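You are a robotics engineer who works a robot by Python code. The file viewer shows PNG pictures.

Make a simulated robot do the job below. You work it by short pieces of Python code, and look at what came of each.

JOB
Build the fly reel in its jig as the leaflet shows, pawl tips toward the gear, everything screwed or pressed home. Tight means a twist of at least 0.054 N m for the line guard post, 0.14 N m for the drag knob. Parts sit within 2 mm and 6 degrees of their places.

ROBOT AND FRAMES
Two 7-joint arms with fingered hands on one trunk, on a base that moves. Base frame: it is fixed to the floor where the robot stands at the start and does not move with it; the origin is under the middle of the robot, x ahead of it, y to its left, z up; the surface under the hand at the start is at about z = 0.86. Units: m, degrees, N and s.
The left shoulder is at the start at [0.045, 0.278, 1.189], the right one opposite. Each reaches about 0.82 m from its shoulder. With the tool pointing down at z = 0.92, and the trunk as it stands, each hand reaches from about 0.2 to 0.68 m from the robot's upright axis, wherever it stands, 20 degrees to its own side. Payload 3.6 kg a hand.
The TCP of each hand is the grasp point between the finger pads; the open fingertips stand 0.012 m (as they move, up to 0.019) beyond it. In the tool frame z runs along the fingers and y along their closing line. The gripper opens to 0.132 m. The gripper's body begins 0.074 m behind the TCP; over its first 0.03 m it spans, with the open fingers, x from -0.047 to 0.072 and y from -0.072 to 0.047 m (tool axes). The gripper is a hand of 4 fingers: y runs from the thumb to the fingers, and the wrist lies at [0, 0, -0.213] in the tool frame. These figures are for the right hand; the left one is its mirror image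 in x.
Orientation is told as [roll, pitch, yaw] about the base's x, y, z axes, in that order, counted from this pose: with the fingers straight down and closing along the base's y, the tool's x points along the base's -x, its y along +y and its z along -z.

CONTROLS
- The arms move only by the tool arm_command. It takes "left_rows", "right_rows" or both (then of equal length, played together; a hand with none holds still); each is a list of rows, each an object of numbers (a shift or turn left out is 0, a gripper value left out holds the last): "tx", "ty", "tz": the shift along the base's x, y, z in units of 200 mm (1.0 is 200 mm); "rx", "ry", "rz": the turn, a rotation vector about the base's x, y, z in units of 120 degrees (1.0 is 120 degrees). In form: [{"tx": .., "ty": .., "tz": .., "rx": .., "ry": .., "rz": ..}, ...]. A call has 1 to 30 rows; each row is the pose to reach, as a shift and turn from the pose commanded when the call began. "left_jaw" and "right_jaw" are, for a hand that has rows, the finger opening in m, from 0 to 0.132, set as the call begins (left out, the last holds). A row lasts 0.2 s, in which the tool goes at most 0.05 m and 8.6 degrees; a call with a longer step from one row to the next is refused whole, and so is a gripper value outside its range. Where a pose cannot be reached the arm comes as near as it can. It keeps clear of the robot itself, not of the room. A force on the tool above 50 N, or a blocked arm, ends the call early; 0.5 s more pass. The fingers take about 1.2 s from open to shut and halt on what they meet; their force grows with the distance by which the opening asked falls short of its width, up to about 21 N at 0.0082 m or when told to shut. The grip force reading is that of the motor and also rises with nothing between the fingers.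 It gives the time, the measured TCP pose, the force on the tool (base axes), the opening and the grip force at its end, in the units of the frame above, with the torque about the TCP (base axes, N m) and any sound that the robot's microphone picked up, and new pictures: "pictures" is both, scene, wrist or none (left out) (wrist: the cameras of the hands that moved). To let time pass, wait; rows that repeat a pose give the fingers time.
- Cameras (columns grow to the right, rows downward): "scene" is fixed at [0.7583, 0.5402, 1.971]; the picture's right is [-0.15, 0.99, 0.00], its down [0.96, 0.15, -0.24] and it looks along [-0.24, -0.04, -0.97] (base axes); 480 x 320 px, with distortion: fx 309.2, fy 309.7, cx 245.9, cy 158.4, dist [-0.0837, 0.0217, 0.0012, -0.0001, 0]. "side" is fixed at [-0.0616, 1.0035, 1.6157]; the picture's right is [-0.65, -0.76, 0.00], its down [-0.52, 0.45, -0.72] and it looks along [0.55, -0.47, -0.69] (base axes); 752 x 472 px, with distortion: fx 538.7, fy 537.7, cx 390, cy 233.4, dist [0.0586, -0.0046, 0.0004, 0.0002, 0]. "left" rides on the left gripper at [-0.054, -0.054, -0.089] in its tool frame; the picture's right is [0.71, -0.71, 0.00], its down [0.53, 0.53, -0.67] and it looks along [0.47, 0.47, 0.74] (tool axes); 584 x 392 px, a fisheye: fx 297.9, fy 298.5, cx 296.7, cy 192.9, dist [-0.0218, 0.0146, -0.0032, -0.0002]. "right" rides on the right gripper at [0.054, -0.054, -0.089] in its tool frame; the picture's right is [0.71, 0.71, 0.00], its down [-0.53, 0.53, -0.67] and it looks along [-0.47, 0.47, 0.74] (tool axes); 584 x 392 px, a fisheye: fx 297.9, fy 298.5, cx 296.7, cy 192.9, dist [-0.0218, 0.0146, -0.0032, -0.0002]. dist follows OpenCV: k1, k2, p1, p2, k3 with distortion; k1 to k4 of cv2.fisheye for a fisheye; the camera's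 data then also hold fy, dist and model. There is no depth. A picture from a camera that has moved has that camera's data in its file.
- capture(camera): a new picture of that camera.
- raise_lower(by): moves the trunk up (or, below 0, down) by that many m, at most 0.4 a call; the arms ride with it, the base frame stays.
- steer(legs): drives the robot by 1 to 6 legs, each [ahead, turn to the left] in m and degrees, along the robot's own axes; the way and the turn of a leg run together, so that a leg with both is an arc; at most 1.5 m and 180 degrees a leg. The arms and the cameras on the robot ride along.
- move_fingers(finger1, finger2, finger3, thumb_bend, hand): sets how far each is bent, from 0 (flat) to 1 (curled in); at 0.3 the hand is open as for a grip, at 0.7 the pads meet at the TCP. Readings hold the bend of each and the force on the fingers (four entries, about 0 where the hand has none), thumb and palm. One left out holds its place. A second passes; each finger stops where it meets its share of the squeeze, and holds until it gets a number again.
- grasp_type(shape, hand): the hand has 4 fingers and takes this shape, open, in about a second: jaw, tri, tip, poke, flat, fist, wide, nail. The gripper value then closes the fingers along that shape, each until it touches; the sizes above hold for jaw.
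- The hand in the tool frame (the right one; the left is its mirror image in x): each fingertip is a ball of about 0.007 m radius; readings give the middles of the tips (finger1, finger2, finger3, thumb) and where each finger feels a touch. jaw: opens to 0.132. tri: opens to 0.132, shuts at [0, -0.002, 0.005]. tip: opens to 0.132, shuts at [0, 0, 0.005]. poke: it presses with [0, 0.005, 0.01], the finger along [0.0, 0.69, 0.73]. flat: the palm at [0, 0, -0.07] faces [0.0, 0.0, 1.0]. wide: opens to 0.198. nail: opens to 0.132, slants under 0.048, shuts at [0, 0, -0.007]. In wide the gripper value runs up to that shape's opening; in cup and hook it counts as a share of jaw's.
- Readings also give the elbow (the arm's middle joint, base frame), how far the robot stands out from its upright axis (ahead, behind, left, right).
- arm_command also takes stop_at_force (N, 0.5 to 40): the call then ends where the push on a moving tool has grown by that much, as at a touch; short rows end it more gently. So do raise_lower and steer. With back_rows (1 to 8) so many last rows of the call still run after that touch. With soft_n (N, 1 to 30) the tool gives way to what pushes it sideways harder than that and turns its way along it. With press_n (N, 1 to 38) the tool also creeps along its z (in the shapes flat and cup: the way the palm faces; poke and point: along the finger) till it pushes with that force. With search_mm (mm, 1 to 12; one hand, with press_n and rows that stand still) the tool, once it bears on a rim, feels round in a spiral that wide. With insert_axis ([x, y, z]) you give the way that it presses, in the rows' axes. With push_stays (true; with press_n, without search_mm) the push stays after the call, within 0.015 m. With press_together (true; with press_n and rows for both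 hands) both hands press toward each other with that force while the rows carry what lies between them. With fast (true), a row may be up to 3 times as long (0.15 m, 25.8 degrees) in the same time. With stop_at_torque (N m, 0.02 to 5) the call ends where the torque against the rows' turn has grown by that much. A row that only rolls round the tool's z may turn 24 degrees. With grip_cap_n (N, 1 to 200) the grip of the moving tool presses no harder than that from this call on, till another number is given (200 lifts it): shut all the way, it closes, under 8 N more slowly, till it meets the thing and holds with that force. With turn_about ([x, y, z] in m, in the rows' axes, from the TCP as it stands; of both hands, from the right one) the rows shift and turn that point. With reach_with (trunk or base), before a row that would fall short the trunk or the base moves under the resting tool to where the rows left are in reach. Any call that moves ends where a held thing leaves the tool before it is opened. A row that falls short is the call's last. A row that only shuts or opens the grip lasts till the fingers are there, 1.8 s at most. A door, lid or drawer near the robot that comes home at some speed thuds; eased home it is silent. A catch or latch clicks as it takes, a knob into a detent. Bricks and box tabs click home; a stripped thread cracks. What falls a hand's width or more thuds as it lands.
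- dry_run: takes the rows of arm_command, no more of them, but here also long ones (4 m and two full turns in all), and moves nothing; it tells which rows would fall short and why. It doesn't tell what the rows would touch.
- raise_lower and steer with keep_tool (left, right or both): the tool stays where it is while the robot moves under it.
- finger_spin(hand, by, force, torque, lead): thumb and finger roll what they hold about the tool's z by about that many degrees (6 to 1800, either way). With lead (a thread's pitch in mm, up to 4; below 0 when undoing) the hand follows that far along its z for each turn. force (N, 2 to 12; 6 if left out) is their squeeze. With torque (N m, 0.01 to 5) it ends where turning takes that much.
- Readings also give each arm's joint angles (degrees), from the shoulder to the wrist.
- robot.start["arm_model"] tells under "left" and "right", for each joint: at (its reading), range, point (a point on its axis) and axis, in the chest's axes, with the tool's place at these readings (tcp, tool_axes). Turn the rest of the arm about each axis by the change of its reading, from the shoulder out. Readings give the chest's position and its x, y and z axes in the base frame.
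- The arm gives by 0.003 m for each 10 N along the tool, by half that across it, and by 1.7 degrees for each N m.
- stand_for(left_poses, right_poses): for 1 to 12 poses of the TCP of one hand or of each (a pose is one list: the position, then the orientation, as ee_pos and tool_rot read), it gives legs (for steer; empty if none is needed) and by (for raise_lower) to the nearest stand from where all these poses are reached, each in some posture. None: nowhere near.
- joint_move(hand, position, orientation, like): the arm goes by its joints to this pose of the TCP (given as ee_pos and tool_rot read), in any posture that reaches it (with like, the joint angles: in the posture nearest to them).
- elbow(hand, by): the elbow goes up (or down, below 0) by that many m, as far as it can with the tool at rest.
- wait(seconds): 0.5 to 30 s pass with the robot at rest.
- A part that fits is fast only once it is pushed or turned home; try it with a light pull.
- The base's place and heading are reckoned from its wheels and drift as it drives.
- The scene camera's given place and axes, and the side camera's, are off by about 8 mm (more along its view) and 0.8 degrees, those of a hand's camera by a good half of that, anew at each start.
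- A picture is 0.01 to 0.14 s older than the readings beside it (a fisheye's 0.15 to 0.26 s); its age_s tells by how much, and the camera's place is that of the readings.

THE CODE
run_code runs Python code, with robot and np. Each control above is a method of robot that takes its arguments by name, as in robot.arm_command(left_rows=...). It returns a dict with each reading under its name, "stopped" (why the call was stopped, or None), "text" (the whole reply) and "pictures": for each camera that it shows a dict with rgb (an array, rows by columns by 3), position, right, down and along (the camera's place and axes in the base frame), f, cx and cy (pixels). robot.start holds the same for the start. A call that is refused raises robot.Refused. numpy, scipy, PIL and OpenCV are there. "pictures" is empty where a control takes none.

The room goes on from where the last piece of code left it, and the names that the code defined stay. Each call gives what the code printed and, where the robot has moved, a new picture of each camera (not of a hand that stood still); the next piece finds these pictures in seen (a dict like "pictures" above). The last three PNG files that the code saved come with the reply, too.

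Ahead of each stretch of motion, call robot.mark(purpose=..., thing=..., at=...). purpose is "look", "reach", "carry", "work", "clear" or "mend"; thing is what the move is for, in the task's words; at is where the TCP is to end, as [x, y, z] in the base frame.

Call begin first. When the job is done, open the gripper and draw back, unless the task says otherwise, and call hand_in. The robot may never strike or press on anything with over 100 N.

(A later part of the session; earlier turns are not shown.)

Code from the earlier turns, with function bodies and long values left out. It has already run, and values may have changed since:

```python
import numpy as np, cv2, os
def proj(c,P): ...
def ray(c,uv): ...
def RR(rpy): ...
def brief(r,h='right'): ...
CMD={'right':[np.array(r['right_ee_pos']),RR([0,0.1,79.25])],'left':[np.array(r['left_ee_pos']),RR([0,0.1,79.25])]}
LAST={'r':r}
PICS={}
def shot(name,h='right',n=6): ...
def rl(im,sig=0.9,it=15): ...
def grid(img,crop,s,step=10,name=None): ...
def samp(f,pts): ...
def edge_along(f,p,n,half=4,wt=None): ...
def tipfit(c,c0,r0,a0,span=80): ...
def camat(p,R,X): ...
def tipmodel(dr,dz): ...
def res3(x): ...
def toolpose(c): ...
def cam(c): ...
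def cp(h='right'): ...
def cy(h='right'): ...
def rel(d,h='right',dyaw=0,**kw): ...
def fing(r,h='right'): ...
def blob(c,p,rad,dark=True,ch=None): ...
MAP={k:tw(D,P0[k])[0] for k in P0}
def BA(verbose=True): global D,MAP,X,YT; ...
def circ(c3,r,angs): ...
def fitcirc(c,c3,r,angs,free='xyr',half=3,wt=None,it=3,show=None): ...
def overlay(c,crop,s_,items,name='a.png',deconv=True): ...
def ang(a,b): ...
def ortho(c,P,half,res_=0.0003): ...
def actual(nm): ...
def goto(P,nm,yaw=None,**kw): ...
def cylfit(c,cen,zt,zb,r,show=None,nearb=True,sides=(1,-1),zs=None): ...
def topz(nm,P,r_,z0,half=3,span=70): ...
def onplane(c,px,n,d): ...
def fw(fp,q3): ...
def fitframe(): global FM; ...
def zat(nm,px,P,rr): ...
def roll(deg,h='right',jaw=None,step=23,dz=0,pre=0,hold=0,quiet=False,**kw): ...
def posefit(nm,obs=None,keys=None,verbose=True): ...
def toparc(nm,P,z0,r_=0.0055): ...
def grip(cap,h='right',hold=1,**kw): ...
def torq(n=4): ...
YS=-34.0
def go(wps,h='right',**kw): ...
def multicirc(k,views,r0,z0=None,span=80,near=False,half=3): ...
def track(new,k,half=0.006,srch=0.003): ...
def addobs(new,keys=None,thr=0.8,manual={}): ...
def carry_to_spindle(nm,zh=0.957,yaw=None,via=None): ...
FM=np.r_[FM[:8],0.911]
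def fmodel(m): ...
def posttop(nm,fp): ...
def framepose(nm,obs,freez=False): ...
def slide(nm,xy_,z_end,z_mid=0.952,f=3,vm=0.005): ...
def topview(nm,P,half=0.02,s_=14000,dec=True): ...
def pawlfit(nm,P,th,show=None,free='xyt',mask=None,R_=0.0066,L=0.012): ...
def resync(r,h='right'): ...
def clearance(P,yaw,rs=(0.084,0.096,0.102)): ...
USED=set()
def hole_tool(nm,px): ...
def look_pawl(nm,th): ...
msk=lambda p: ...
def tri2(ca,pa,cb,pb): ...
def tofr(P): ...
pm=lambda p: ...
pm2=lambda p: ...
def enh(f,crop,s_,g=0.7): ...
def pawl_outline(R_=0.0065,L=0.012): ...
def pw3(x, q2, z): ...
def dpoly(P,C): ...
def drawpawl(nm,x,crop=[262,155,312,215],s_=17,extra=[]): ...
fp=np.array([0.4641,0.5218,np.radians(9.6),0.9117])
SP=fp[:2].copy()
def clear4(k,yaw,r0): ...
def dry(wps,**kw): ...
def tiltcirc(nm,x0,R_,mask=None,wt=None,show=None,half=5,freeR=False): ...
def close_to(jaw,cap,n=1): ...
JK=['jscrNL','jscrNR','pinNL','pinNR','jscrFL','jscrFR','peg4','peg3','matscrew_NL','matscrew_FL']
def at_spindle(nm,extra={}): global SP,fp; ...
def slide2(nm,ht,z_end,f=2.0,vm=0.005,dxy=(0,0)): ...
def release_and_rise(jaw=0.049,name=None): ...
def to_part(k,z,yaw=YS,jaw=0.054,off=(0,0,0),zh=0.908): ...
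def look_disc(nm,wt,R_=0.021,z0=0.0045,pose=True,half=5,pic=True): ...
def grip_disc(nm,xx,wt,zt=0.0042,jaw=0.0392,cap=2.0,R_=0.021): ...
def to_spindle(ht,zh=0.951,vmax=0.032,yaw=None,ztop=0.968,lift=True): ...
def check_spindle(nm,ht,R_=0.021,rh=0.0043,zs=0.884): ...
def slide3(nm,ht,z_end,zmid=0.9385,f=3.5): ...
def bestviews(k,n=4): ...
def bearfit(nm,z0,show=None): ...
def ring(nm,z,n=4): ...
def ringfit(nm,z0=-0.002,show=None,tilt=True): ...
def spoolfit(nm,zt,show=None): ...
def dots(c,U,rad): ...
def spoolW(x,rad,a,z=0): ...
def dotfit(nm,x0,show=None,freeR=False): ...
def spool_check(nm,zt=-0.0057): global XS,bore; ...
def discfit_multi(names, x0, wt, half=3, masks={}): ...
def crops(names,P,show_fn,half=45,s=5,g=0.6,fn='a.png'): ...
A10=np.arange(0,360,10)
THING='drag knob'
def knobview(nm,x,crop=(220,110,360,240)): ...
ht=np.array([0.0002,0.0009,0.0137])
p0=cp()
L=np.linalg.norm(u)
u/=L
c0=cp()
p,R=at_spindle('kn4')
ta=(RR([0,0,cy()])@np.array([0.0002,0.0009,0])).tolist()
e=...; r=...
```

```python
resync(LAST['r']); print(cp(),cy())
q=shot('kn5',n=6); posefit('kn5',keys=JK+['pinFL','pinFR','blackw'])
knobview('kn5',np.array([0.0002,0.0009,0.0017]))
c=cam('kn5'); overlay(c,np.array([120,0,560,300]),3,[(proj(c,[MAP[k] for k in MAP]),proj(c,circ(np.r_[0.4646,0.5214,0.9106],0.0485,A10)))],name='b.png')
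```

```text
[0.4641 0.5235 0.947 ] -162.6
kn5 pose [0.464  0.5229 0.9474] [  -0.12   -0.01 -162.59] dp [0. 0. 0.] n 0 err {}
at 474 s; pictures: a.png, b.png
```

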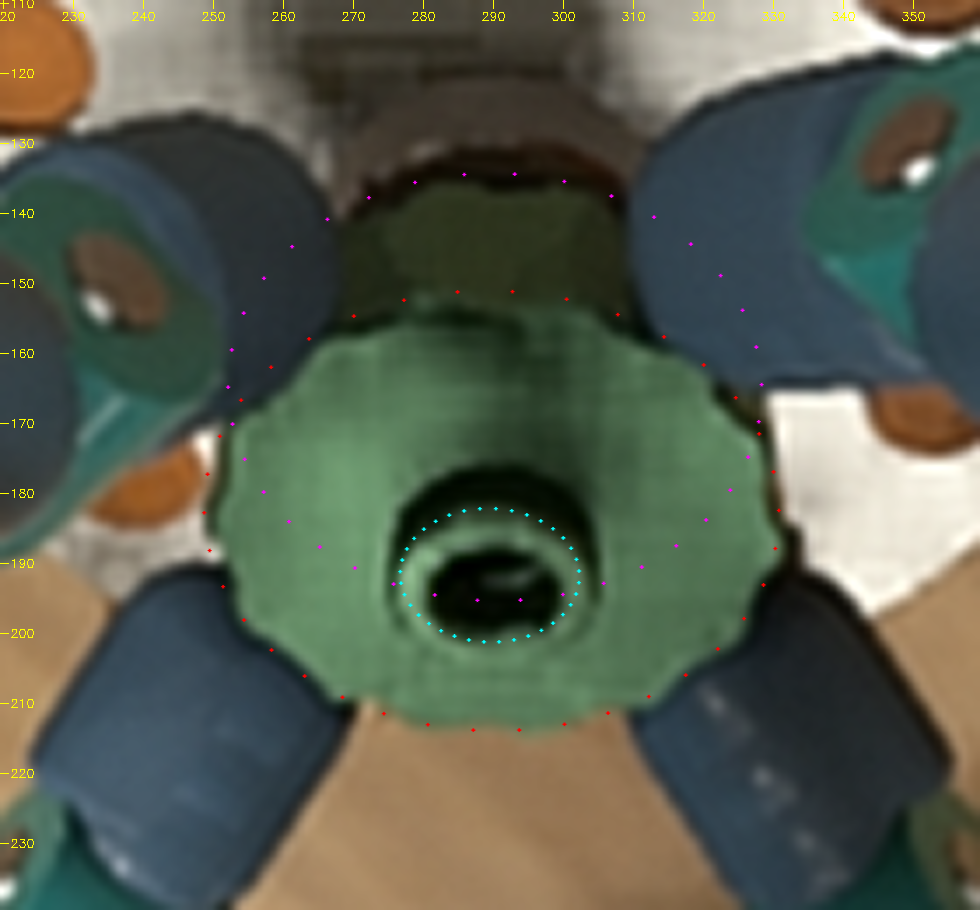

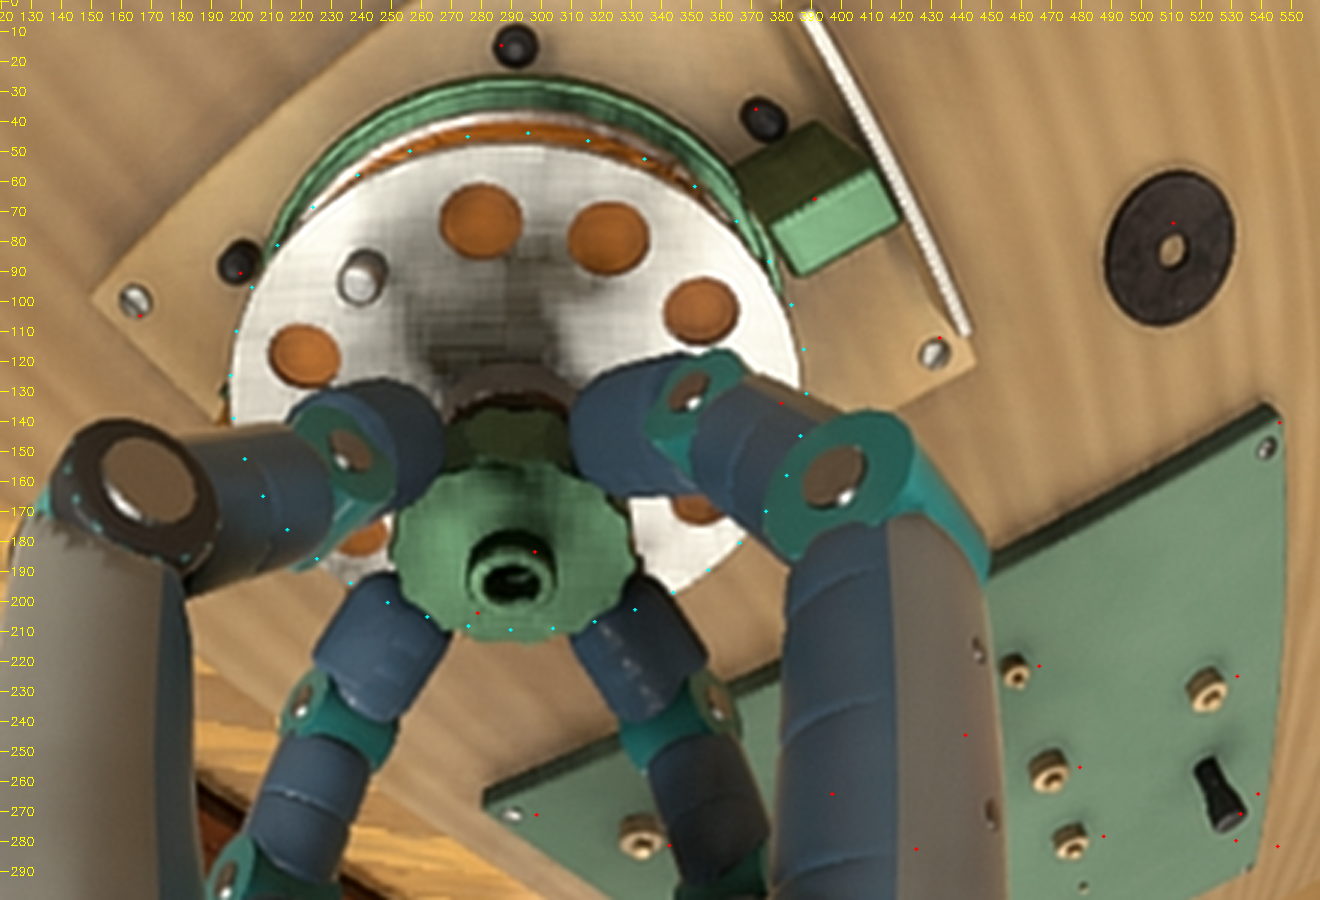

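```python
def rewind(yaw,P=None,jaw=0.044,step=23):
    deg=yaw-cy(); d=(np.zeros(3) if P is None else np.array(P)-cp())/0.2; n=int(np.ceil(abs(deg)/step))
    s=dict(tx=float(d[0]),ty=float(d[1]),tz=float(d[2]))
    rows=[dict(tx=0.0),dict(s)]+[dict(s,rz=float(deg*(i+1)/n/120)) for i in range(n)] if P is not None else [dict(tx=0.0)]+[dict(rz=float(deg*(i+1)/n/120)) for i in range(n)]
    r=robot.arm_command(right_rows=rows,right_jaw=jaw); LAST['r']=r
    CMD['right']=[cp()+d*0.2,RR([0,0,yaw])]; CMD['rightyaw']=yaw; print('rewound',end=' '); brief(r); return r
def stroke(yaw_end=-160,cap=5,tq=0.1,press=2.5):
    r=grip(cap,hold=2); print('  grip',r['right_finger forces'],r['right_contact_force'],(np.array(r['right_fingertips'])*1000).round(1).tolist())
    r=roll(yaw_end-cy(),press_n=press,stop_at_torque=tq); y=cy(); CMD['right'][0]=np.array(r['right_ee_pos']); return r
r=rewind(176,[0.4646,0.5213,0.9462])
r=stroke(); fing(r)
```

```text
rewound 478.2 | None | [0.4648, 0.5201, 0.9462] | [0.1, -0.4, 176.6] | [-0.4, 0.1, 0.1] | [0.02, 0.0, 0.01] | 0.045 | 0.0
  grip [3.7, 4.1, 4.8, 0.1, 4.0, 0.0] [-1.7, 0.2, 0.1] [[21.7, 0.7, 5.7], [-1.1, 19.6, 5.1], [-20.6, -1.0, 5.1], [1.0, -23.3, 4.5]]
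483.6 | None | [0.4648, 0.5196, 0.9435] | [0.2, -0.6, -159.9] | [-1.1, -1.5, 3.5] | [0.0, 0.02, 0.02] | 0.0305 | 4.7
   yaw -160 q [30.1, 33.0, -49.7, 124.2, 47.9, -109.9, 161.3] F [3.9, 4.5, 5.2, 0.0, 4.5, 0.0] ["right joints allow a turn about the tool's z of: [10.0, -360.0]"]
   tips [[21.7, 0.7, 5.7], [-0.4, 21.2, 5.0], [-20.6, -1.0, 5.1], [-0.5, -22.1, 4.8]] F [3.9, 4.5, 5.2, 0.0, 4.5, 0.0] bend [0.61, 0.62, 0.62, 0.6]
at 484 s; pictures: scene, right, side
```

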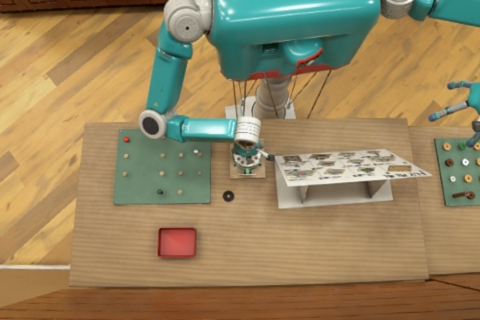

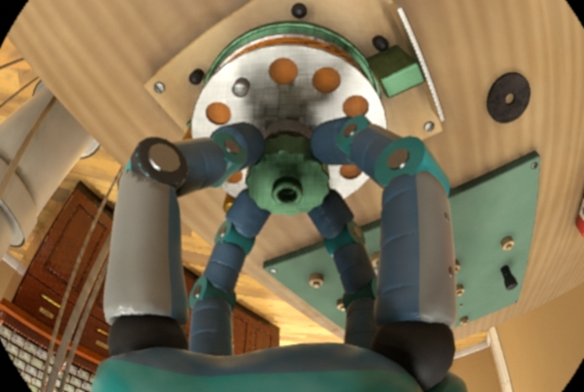

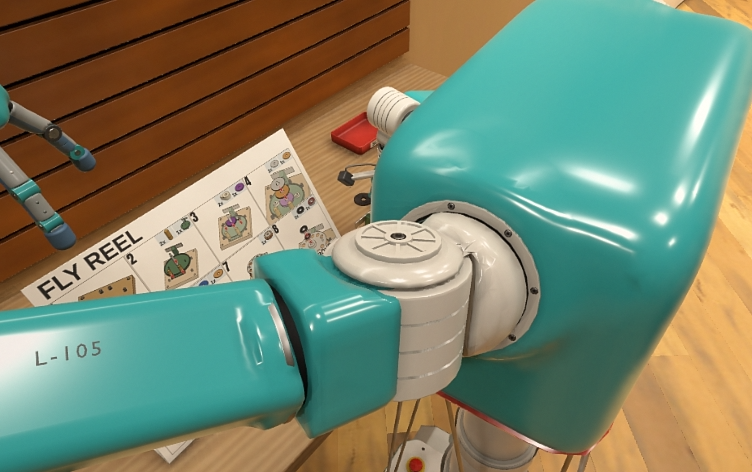

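```python
def hole_px(nm):
    f=PICS[nm]['f32']; g=f[170:220,265:312].sum(2); m=cv2.GaussianBlur(g,(0,0),2.0); 
    # the dark bore inside the light rim
    best=None
    for cy_ in np.arange(183,208,0.25):
        for cx_ in np.arange(281,296,0.25):
            a=np.radians(np.arange(0,360,15)); pi=np.c_[cx_+7.2*np.cos(a),cy_+4.0*np.sin(a)]; po=np.c_[cx_+11*np.cos(a),cy_+7.3*np.sin(a)]
            s=np.sqrt(samp(f,po).sum(1)+1).mean()-np.sqrt(samp(f,pi).sum(1)+1).mean()
            if best is None or s>best[0]: best=(s,cx_,cy_)
    return np.array(best[1:])
def knobz(nm,pd=None):
    p,R=PICS[nm].get('pose') or toolpose(PICS[nm]); c=cam(nm); best=None
    for a in ([-79.0] if pd is None else pd):
        try: xs=dotfit(nm,np.r_[0.4646,0.5214,0.9106,0,0,np.radians(a)])
        except Exception as e: continue
    u=hole_px(nm); d=np.ravel(ray(c,u)); h=d[:2]; t=((xs[:2]-c['position'][:2])@h)/(h@h); Pq=c['position']+t*d
    print(nm,'px',u,'boss over spool face',round((Pq[2]-xs[2])*1000,2),'side',round(np.linalg.norm(Pq[:2]-xs[:2])*1000,2)); return xs
q=shot('kn6',n=6)
for nm in ['kn4','kn5','kn6']: knobz(nm)
knobview('kn6',np.array([0.0,0.0,0.0]))
```

```text
spool [0.4656 0.5215 0.9108] tilt [ 0.19 -2.61] pin dir -78.8 n 6 res 0.17
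kn4 px [290.75 193.  ] boss over spool face 38.12 side 0.36
 spool [0.4634 0.5203 0.9102] tilt [ 0.64 -0.3 ] pin dir -80.8 n 4 res 0.08
kn5 px [290. 194.] boss over spool face 38.44 side 0.27
 spool [0.4641 0.5196 0.9106] tilt [-1.39  1.29] pin dir -83.0 n 5 res 0.18
kn6 px [286.75 194.25] boss over spool face 36.67 side 0.63
at 484 s; pictures: a.png
```

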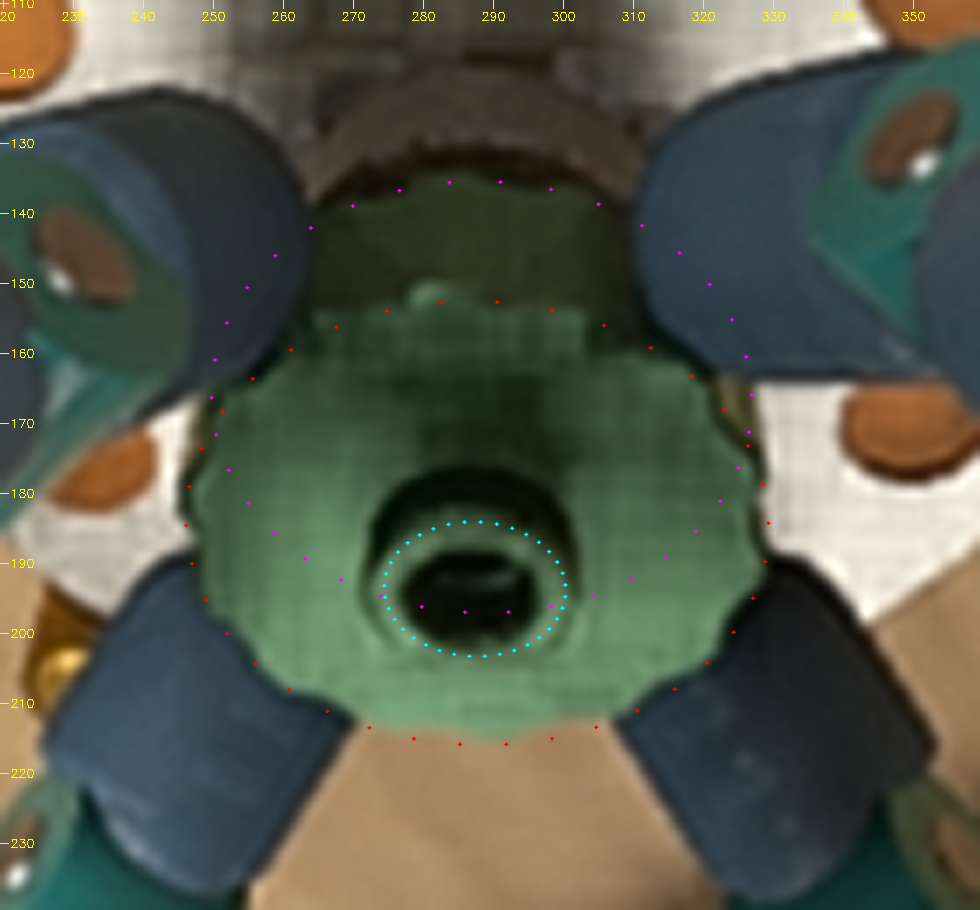

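```python
CMD['right'][0]=np.array([0.4641,0.5200,0.9435])
def stroke(yaw_end=-160,cap=5,tq=0.09,press=2.5):
    r=grip(cap,hold=2); print('  grip',r['right_finger forces'],r['right_contact_force'],(np.array(r['right_fingertips'])*1000).round(1).tolist())
    r=roll(yaw_end-cy(),press_n=press,stop_at_torque=tq); CMD['right'][0][2]=r['right_ee_pos'][2]; return r
for i in range(2):
    r=rewind(176,[0.4646,0.5213,cp()[2]+0.0005] if i==0 else None)
    r=stroke()
    if r['stopped'] or r['right_ft_torque'][2]>0.065: break
fing(r); q=shot('kn7',n=6); knobz('kn7'); knobview('kn7',np.array([0.0,0.0,0.0]))
```

```text
rewound 488.2 | None | [0.4648, 0.5215, 0.9439] | [0.1, -0.2, 176.7] | [0.4, -0.7, 0.8] | [0.0, 0.02, 0.02] | 0.0435 | 0.0
  grip [4.6, 4.5, 4.9, 0.1, 3.9, 0.0] [0.1, 0.2, 0.5] [[21.6, -0.6, 4.8], [0.1, 21.8, 4.9], [-21.1, 0.0, 5.3], [0.1, -21.0, 5.2]]
493.2 | None | [0.4653, 0.5214, 0.9424] | [-0.3, -0.2, -159.8] | [-1.6, 1.3, 1.5] | [0.0, 0.02, 0.01] | 0.0309 | 5.4
   yaw -160 q [28.2, 31.6, -48.5, 123.6, 45.5, -110.2, 159.2] F [4.0, 3.8, 4.8, 0.1, 4.6, 0.0] ["right joints allow a turn about the tool's z of: [10.0, -360.0]"]
rewound 497.8 | None | [0.4639, 0.5219, 0.9409] | [0.2, -0.3, 176.4] | [1.0, -0.4, -0.4] | [0.02, 0.0, -0.01] | 0.0438 | 0.1
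  grip [4.2, 3.2, 4.3, 0.1, 4.7, 0.0] [0.3, 1.3, 0.3] [[21.8, -0.1, 5.8], [-0.7, 21.8, 5.0], [-22.5, 0.3, 5.9], [-0.2, -22.3, 5.0]]
502.6 | None | [0.4657, 0.5224, 0.9387] | [-0.2, -0.2, -159.7] | [-0.5, 1.8, 2.6] | [0.03, -0.02, 0.04] | 0.0301 | 5.4
   yaw -160 q [27.8, 31.4, -48.4, 123.2, 45.0, -110.1, 158.6] F [5.0, 3.8, 4.9, 0.0, 5.3, 0.0] ["right joints allow a turn about the tool's z of: [20.0, -360.0]"]
   tips [[22.3, -0.3, 4.4], [-0.7, 21.8, 5.0], [-21.0, 0.9, 5.9], [0.2, -20.5, 4.7]] F [5.0, 3.8, 4.9, 0.0, 5.3, 0.0] bend [0.61, 0.61, 0.61, 0.61]
 spool [0.4642 0.521  0.9103] tilt [-0.24  0.72] pin dir -81.0 n 6 res 0.22
kn7 px [287.5 201.5] boss over spool face 35.01 side 0.39
at 503 s; pictures: scene, right, side, a.png
```

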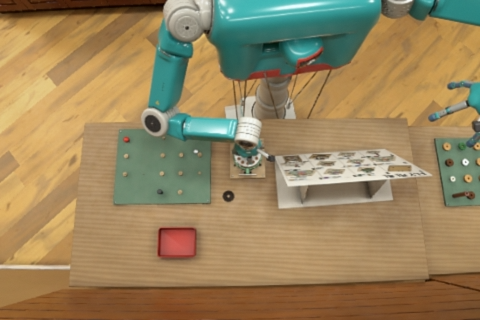

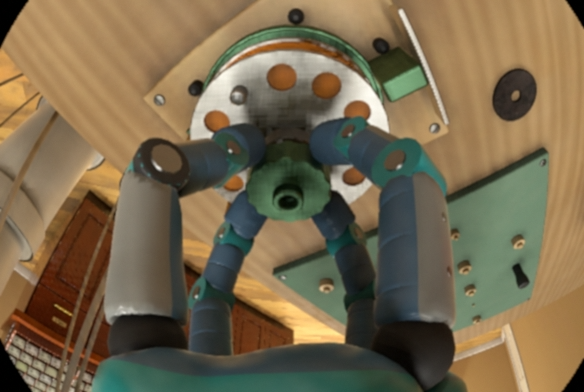

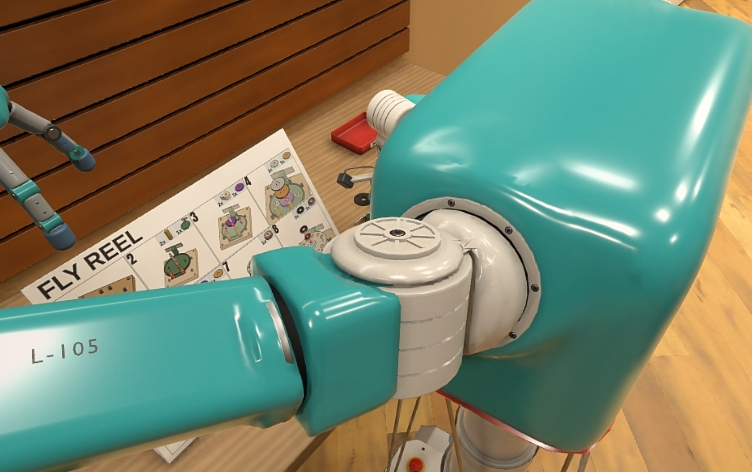

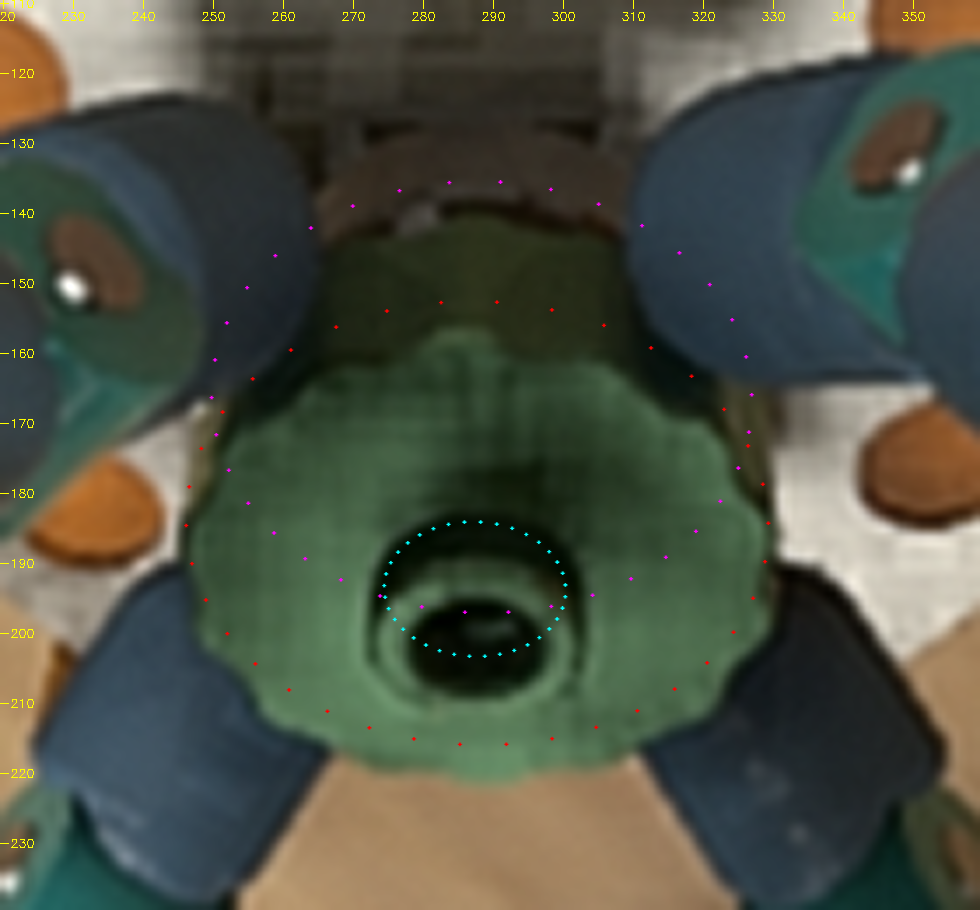

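```python
for i in range(3):
    r=rewind(176,cp()+[0,0,0.0028 if i==0 else 0.001])
    r=stroke(press=2.0)
    if r['stopped'] or r['right_ft_torque'][2]>0.065: break
fing(r); q=shot('kn8',n=6); knobz('kn8'); knobview('kn8',np.array([0.0,0.0,0.0]))
```

```text
rewound 507.4 | None | [0.4658, 0.5216, 0.9413] | [0.1, -0.1, 176.5] | [0.3, -0.5, -0.2] | [-0.02, -0.03, 0.04] | 0.0437 | 0.0
  grip [4.8, 3.2, 4.8, 0.1, 5.0, 0.1] [0.5, 1.2, -0.5] [[21.4, 0.0, 4.1], [0.7, 21.0, 5.2], [-21.7, 0.1, 5.5], [0.4, -21.1, 4.8]]
512.3 | stopped in row 15 (right hand): the torque grew by the amount asked; the commanded pose is now the measured one | [0.4642, 0.5233, 0.9376] | [-0.3, -0.2, -127.4] | [0.2, -0.8, 1.3] | [-0.03, 0.03, -0.2] | 0.0284 | 5.3
   yaw -127.4 q [32.4, 35.2, -53.7, 123.4, 49.0, -105.4, 131.0] F [5.1, 4.6, 5.7, 0.0, 4.2, 0.0] ["right joints allow a turn about the tool's z of: [50.0, -360.0]"]
   tips [[21.4, 0.0, 4.1], [0.0, 21.7, 4.7], [-21.1, 0.2, 5.0], [-0.5, -20.0, 5.2]] F [5.1, 4.6, 5.7, 0.0, 4.2, 0.0] bend [0.61, 0.61, 0.61, 0.61]
Traceback (most recent call last):
  File "code211", line 5, in <module>
    fing(r); q=shot('kn8',n=6); knobz('kn8'); knobview('kn8',np.array([0.0,0.0,0.0]))
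                                ~~~~~^^^^^^^
  File "code209", line 16, in knobz
    u=hole_px(nm); d=np.ravel(ray(c,u)); h=d[:2]; t=((xs[:2]-c['position'][:2])@h)/(h@h); Pq=c['position']+t*d
                                                      ^^
UnboundLocalError: cannot access local variable 'xs' where it is not associated with a value
at 512 s; pictures: scene, right, side
```

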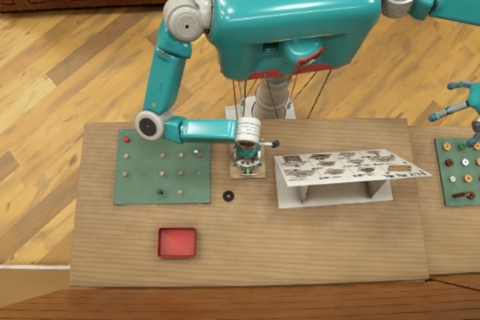

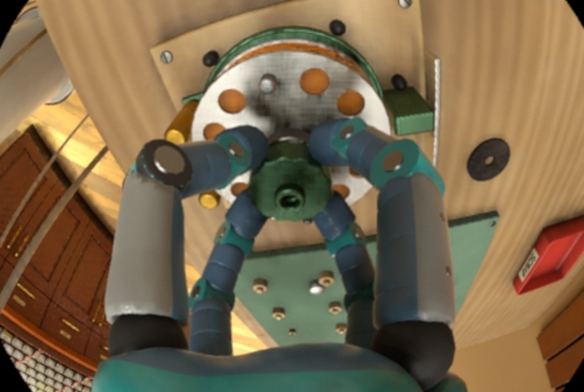

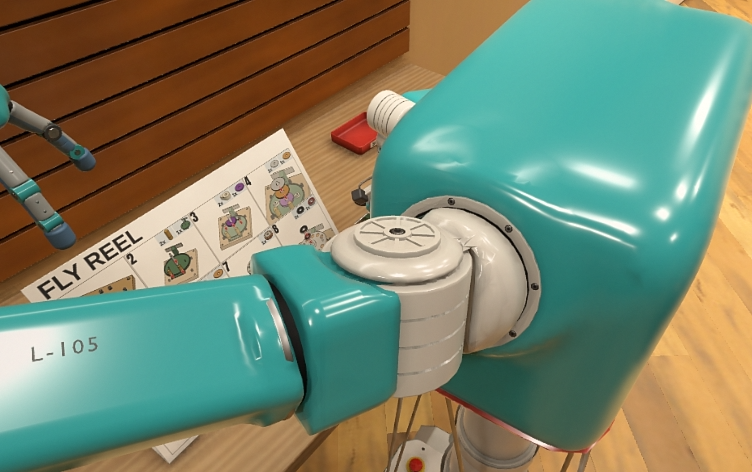

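```python
print('\n'.join(l for l in r['text'].split('\n') if not l.startswith('left')))
torq(2); print(LAST['r']['right_tool_rot'],LAST['r']['right_ee_pos']); fing(LAST['r'])
q=shot('kn9',n=6)
c=cam('kn9'); overlay(c,np.array([130,0,470,260]),4,[(proj(c,[MAP[k] for k in MAP]),proj(c,circ(np.r_[0.4646,0.5214,0.9106],0.0485,A10)),proj(c,[fw(fp[:3],v) for v in fmodel(FM).values()]))],name='b.png');
c=cam('kn8'); overlay(c,np.array([130,0,470,260]),4,[(proj(c,[MAP[k] for k in MAP]),proj(c,circ(np.r_[0.4646,0.5214,0.9106],0.0485,A10)))],name='a.png');
```

```text
time: 512.3
right_ee_pos: [0.4642, 0.5233, 0.9376]
right_tool_rot: [-0.3, -0.2, -127.4]
right_contact_force: [0.2, -0.8, 1.3]
right_ft_torque: [-0.03, 0.03, -0.2]
right_finger_gap: 0.0284
right_finger_force: 5.3
right_shape: jaw
right_bend: [0.61, 0.61, 0.61, 0.61]
right_finger forces: [5.1, 4.6, 5.7, 0.0, 4.2, 0.0]
right_fingertips: [[0.0214, 0.0, 0.0041], [0.0, 0.0217, 0.0047], [-0.0211, 0.0002, 0.005], [-0.0005, -0.02, 0.0052]]
right_touch: [[0.0157, -0.0005, 0.0052], [0.0007, 0.0184, 0.0048], [-0.0169, -0.0006, 0.0045], [-0.0007, -0.0152, 0.0047]]
right_joint angles: [32.4, 35.2, -53.7, 123.4, 49.0, -105.4, 131.0]
right_elbow: [0.4582, 0.2387, 1.093]
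right joints allow a turn about the tool's z of: [50.0, -360.0]
trunk travel left (down, up): [-0.583, 0.093]
robot x, y, heading: [0.1293, 0.5742, 18.3]
stands out: [0.464, 0.256, 0.603, 0.497]
chest position: [0.129, 0.5762, 1.3047]
chest axes: [[0.9488, 0.3159, -0.0031], [-0.3159, 0.9488, 0.0002], [0.003, 0.0008, 1.0]]
stopped in row 15 (right hand): the torque grew by the amount asked; the commanded pose is now the measured one
tz [-0.18, -0.14] mean [-0.02  -0.015 -0.16 ] F [0.34, -0.61, 1.39]
[-0.4, -0.1, -127.6] [0.4641, 0.5233, 0.9375]
   tips [[21.4, 0.0, 4.1], [0.0, 21.7, 4.7], [-21.1, 0.2, 5.0], [-0.5, -20.0, 5.2]] F [5.3, 4.3, 5.2, 0.0, 3.6, 0.0] bend [0.61, 0.61, 0.61, 0.61]
at 513 s; pictures: scene, side, b.png, a.png
```

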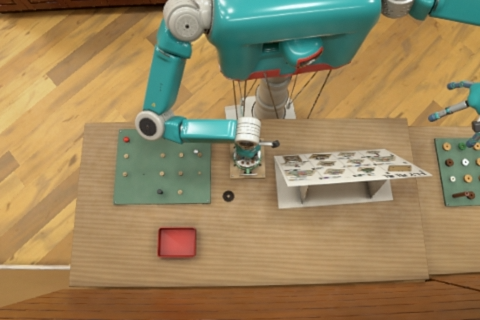

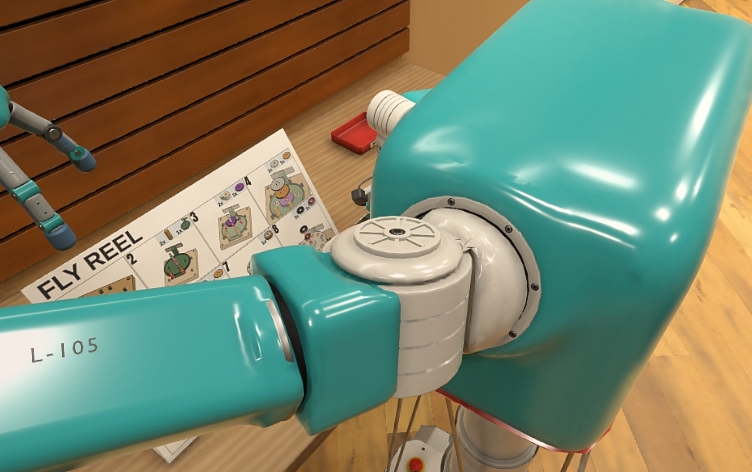

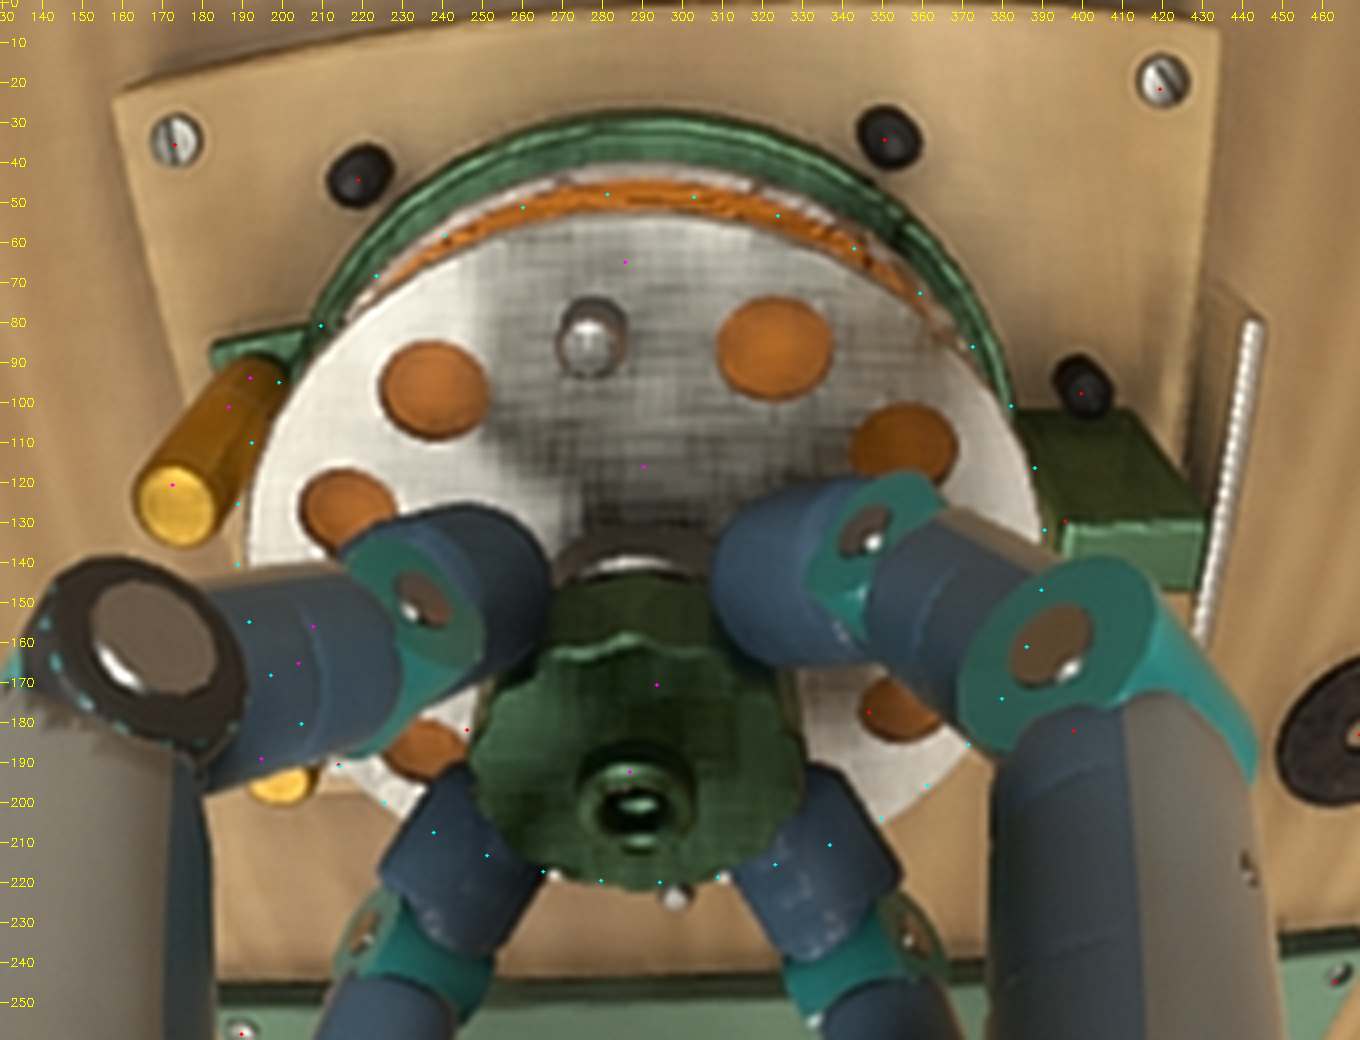

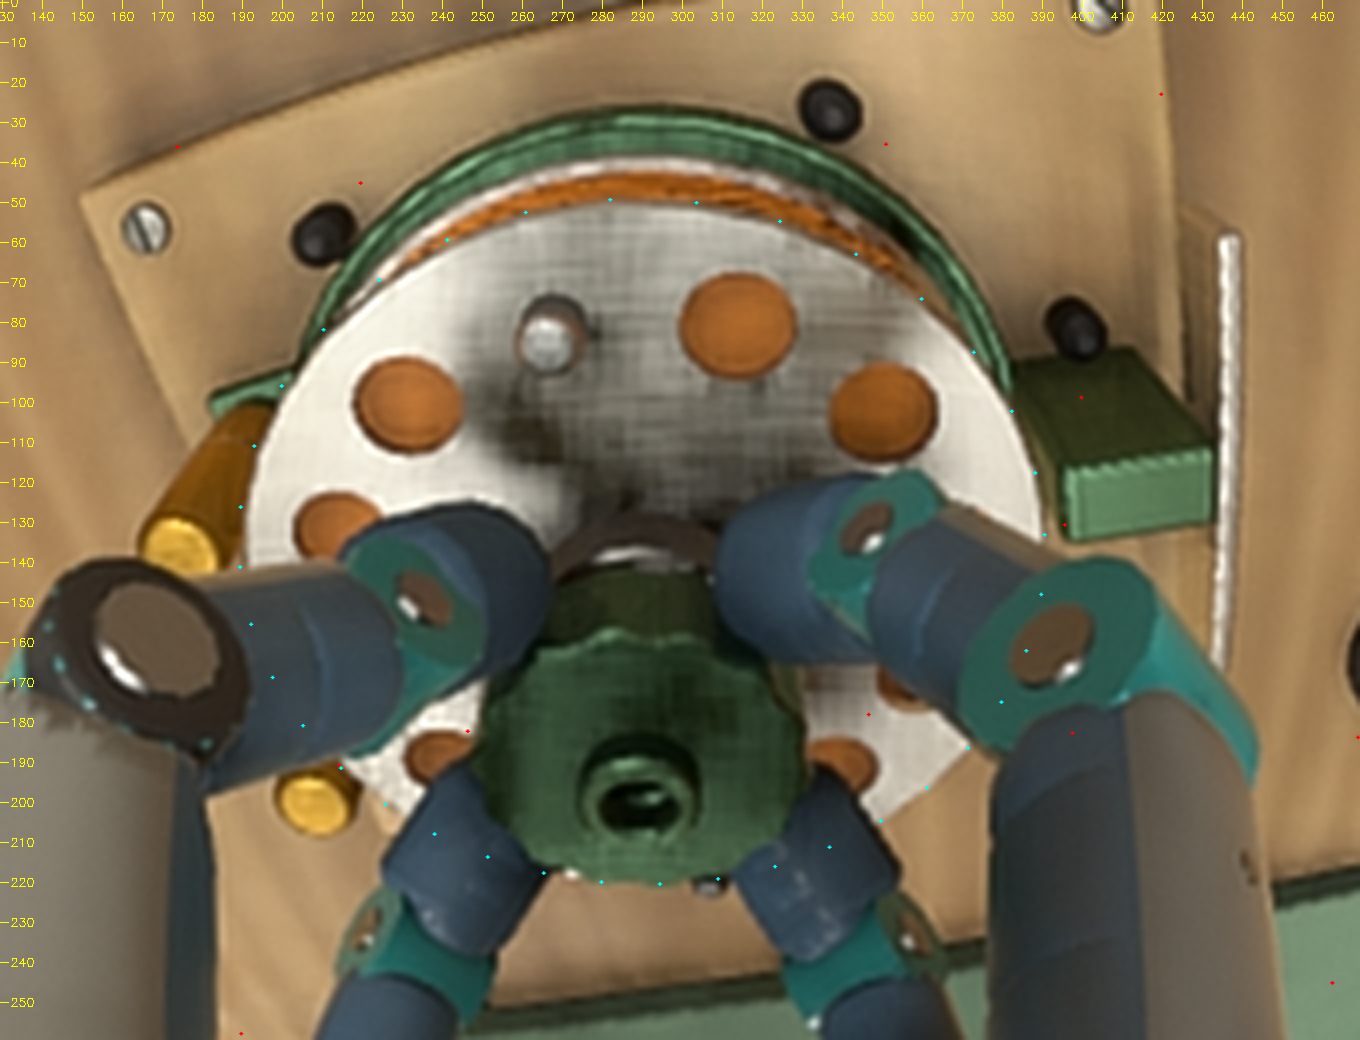

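```python
CMD['right']=[np.array(LAST['r']['right_ee_pos']),RR([0,0,-127.5])]; CMD['rightyaw']=-127.5
r=roll(-7,step=2.4,hold=2); torq(2); fing(LAST['r'])
q=shot('kn10',n=6)
c=cam('kn10'); overlay(c,np.array([130,0,470,260]),4,[(proj(c,[MAP[k] for k in MAP]),proj(c,circ(np.r_[0.4646,0.5214,0.9106],0.0485,A10)),proj(c,[fw(fp[:3],v) for v in fmodel(FM).values()]))],name='b.png');
```

```text
514.8 | None | [0.4638, 0.5234, 0.9376] | [-0.2, -0.3, -134.0] | [1.4, -0.8, 0.3] | [-0.02, -0.01, 0.13] | 0.029 | 4.7
   yaw -134.5 q [33.8, 36.1, -55.3, 123.4, 50.1, -104.2, 138.8] F [5.0, 4.3, 4.7, 0.0, 3.3, 0.1] ["right joints allow a turn about the tool's z of: [40.0, -360.0]"]
tz [0.12, 0.08] mean [-0.015  0.01   0.1  ] F [1.04, 0.04, 0.39]
   tips [[21.4, 0.0, 4.1], [0.0, 21.7, 4.7], [-21.1, 0.2, 5.0], [-0.5, -20.0, 5.2]] F [5.0, 4.4, 4.7, 0.1, 3.3, 0.1] bend [0.62, 0.61, 0.61, 0.61]
at 516 s; pictures: scene, right, side, b.png
```

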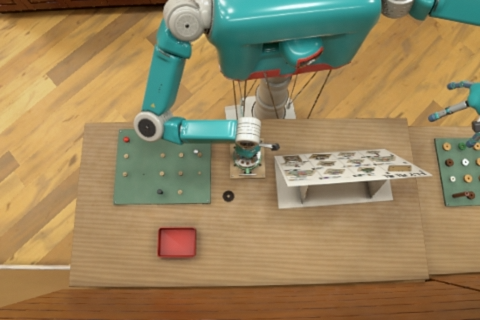

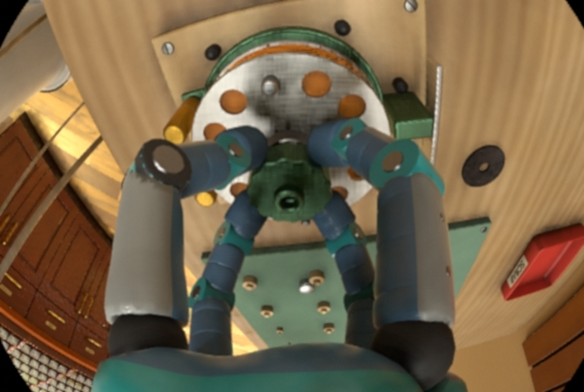

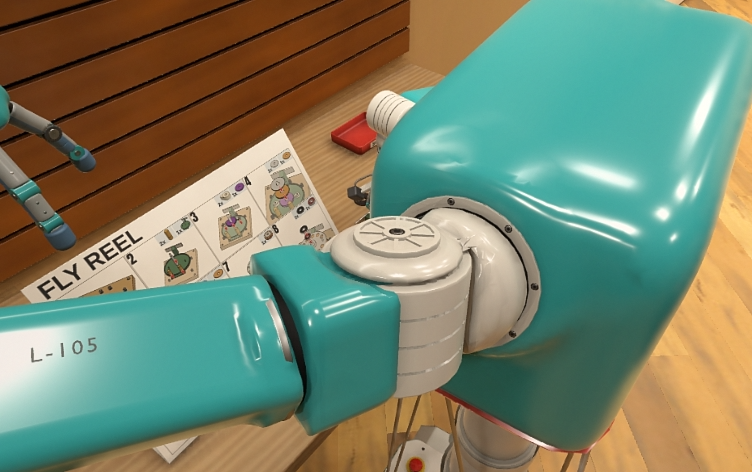

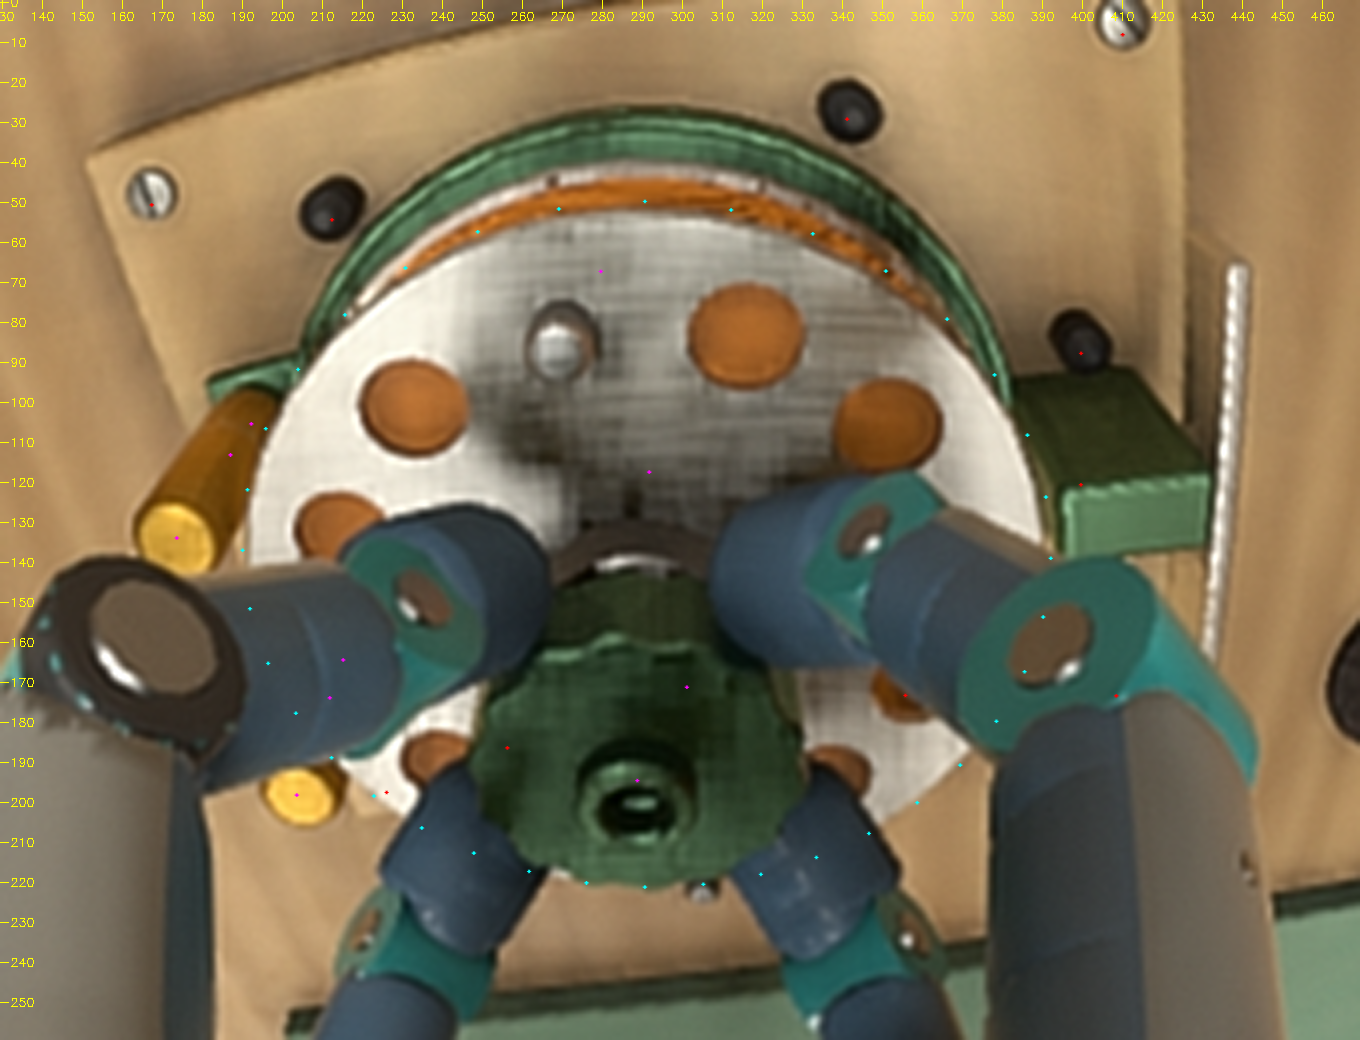

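```python
r=roll(-4,step=2,pre=2,hold=2,grip_cap_n=9); t=torq(2); fing(LAST['r'])
q=shot('kn11',n=6)
c=cam('kn11'); overlay(c,np.array([130,0,470,260]),4,[(proj(c,[MAP[k] for k in MAP]),proj(c,circ(np.r_[0.4646,0.5214,0.9106],0.0485,A10)),proj(c,[fw(fp[:3],v) for v in fmodel(FM).values()]))],name='b.png');
```

```text
517.5 | None | [0.4644, 0.5229, 0.9388] | [-0.4, -0.2, -137.8] | [-1.5, 2.1, 0.9] | [0.0, 0.02, 0.18] | 0.0285 | 9.3
   yaw -138.5 q [33.0, 35.6, -54.4, 123.3, 49.6, -104.7, 141.8] F [8.9, 7.8, 8.4, 0.0, 6.6, 0.0] ["right joints allow a turn about the tool's z of: [40.0, -360.0]"]
tz [0.21, 0.21] mean [0.02 0.02 0.21] F [-1.02, 2.33, 0.12]
   tips [[19.3, 0.1, 4.6], [0.1, 21.2, 4.6], [-21.1, 0.2, 5.0], [-0.5, -20.0, 5.2]] F [9.1, 7.8, 8.0, 0.0, 6.8, 0.0] bend [0.62, 0.62, 0.62, 0.61]
at 519 s; pictures: scene, right, side, b.png
```

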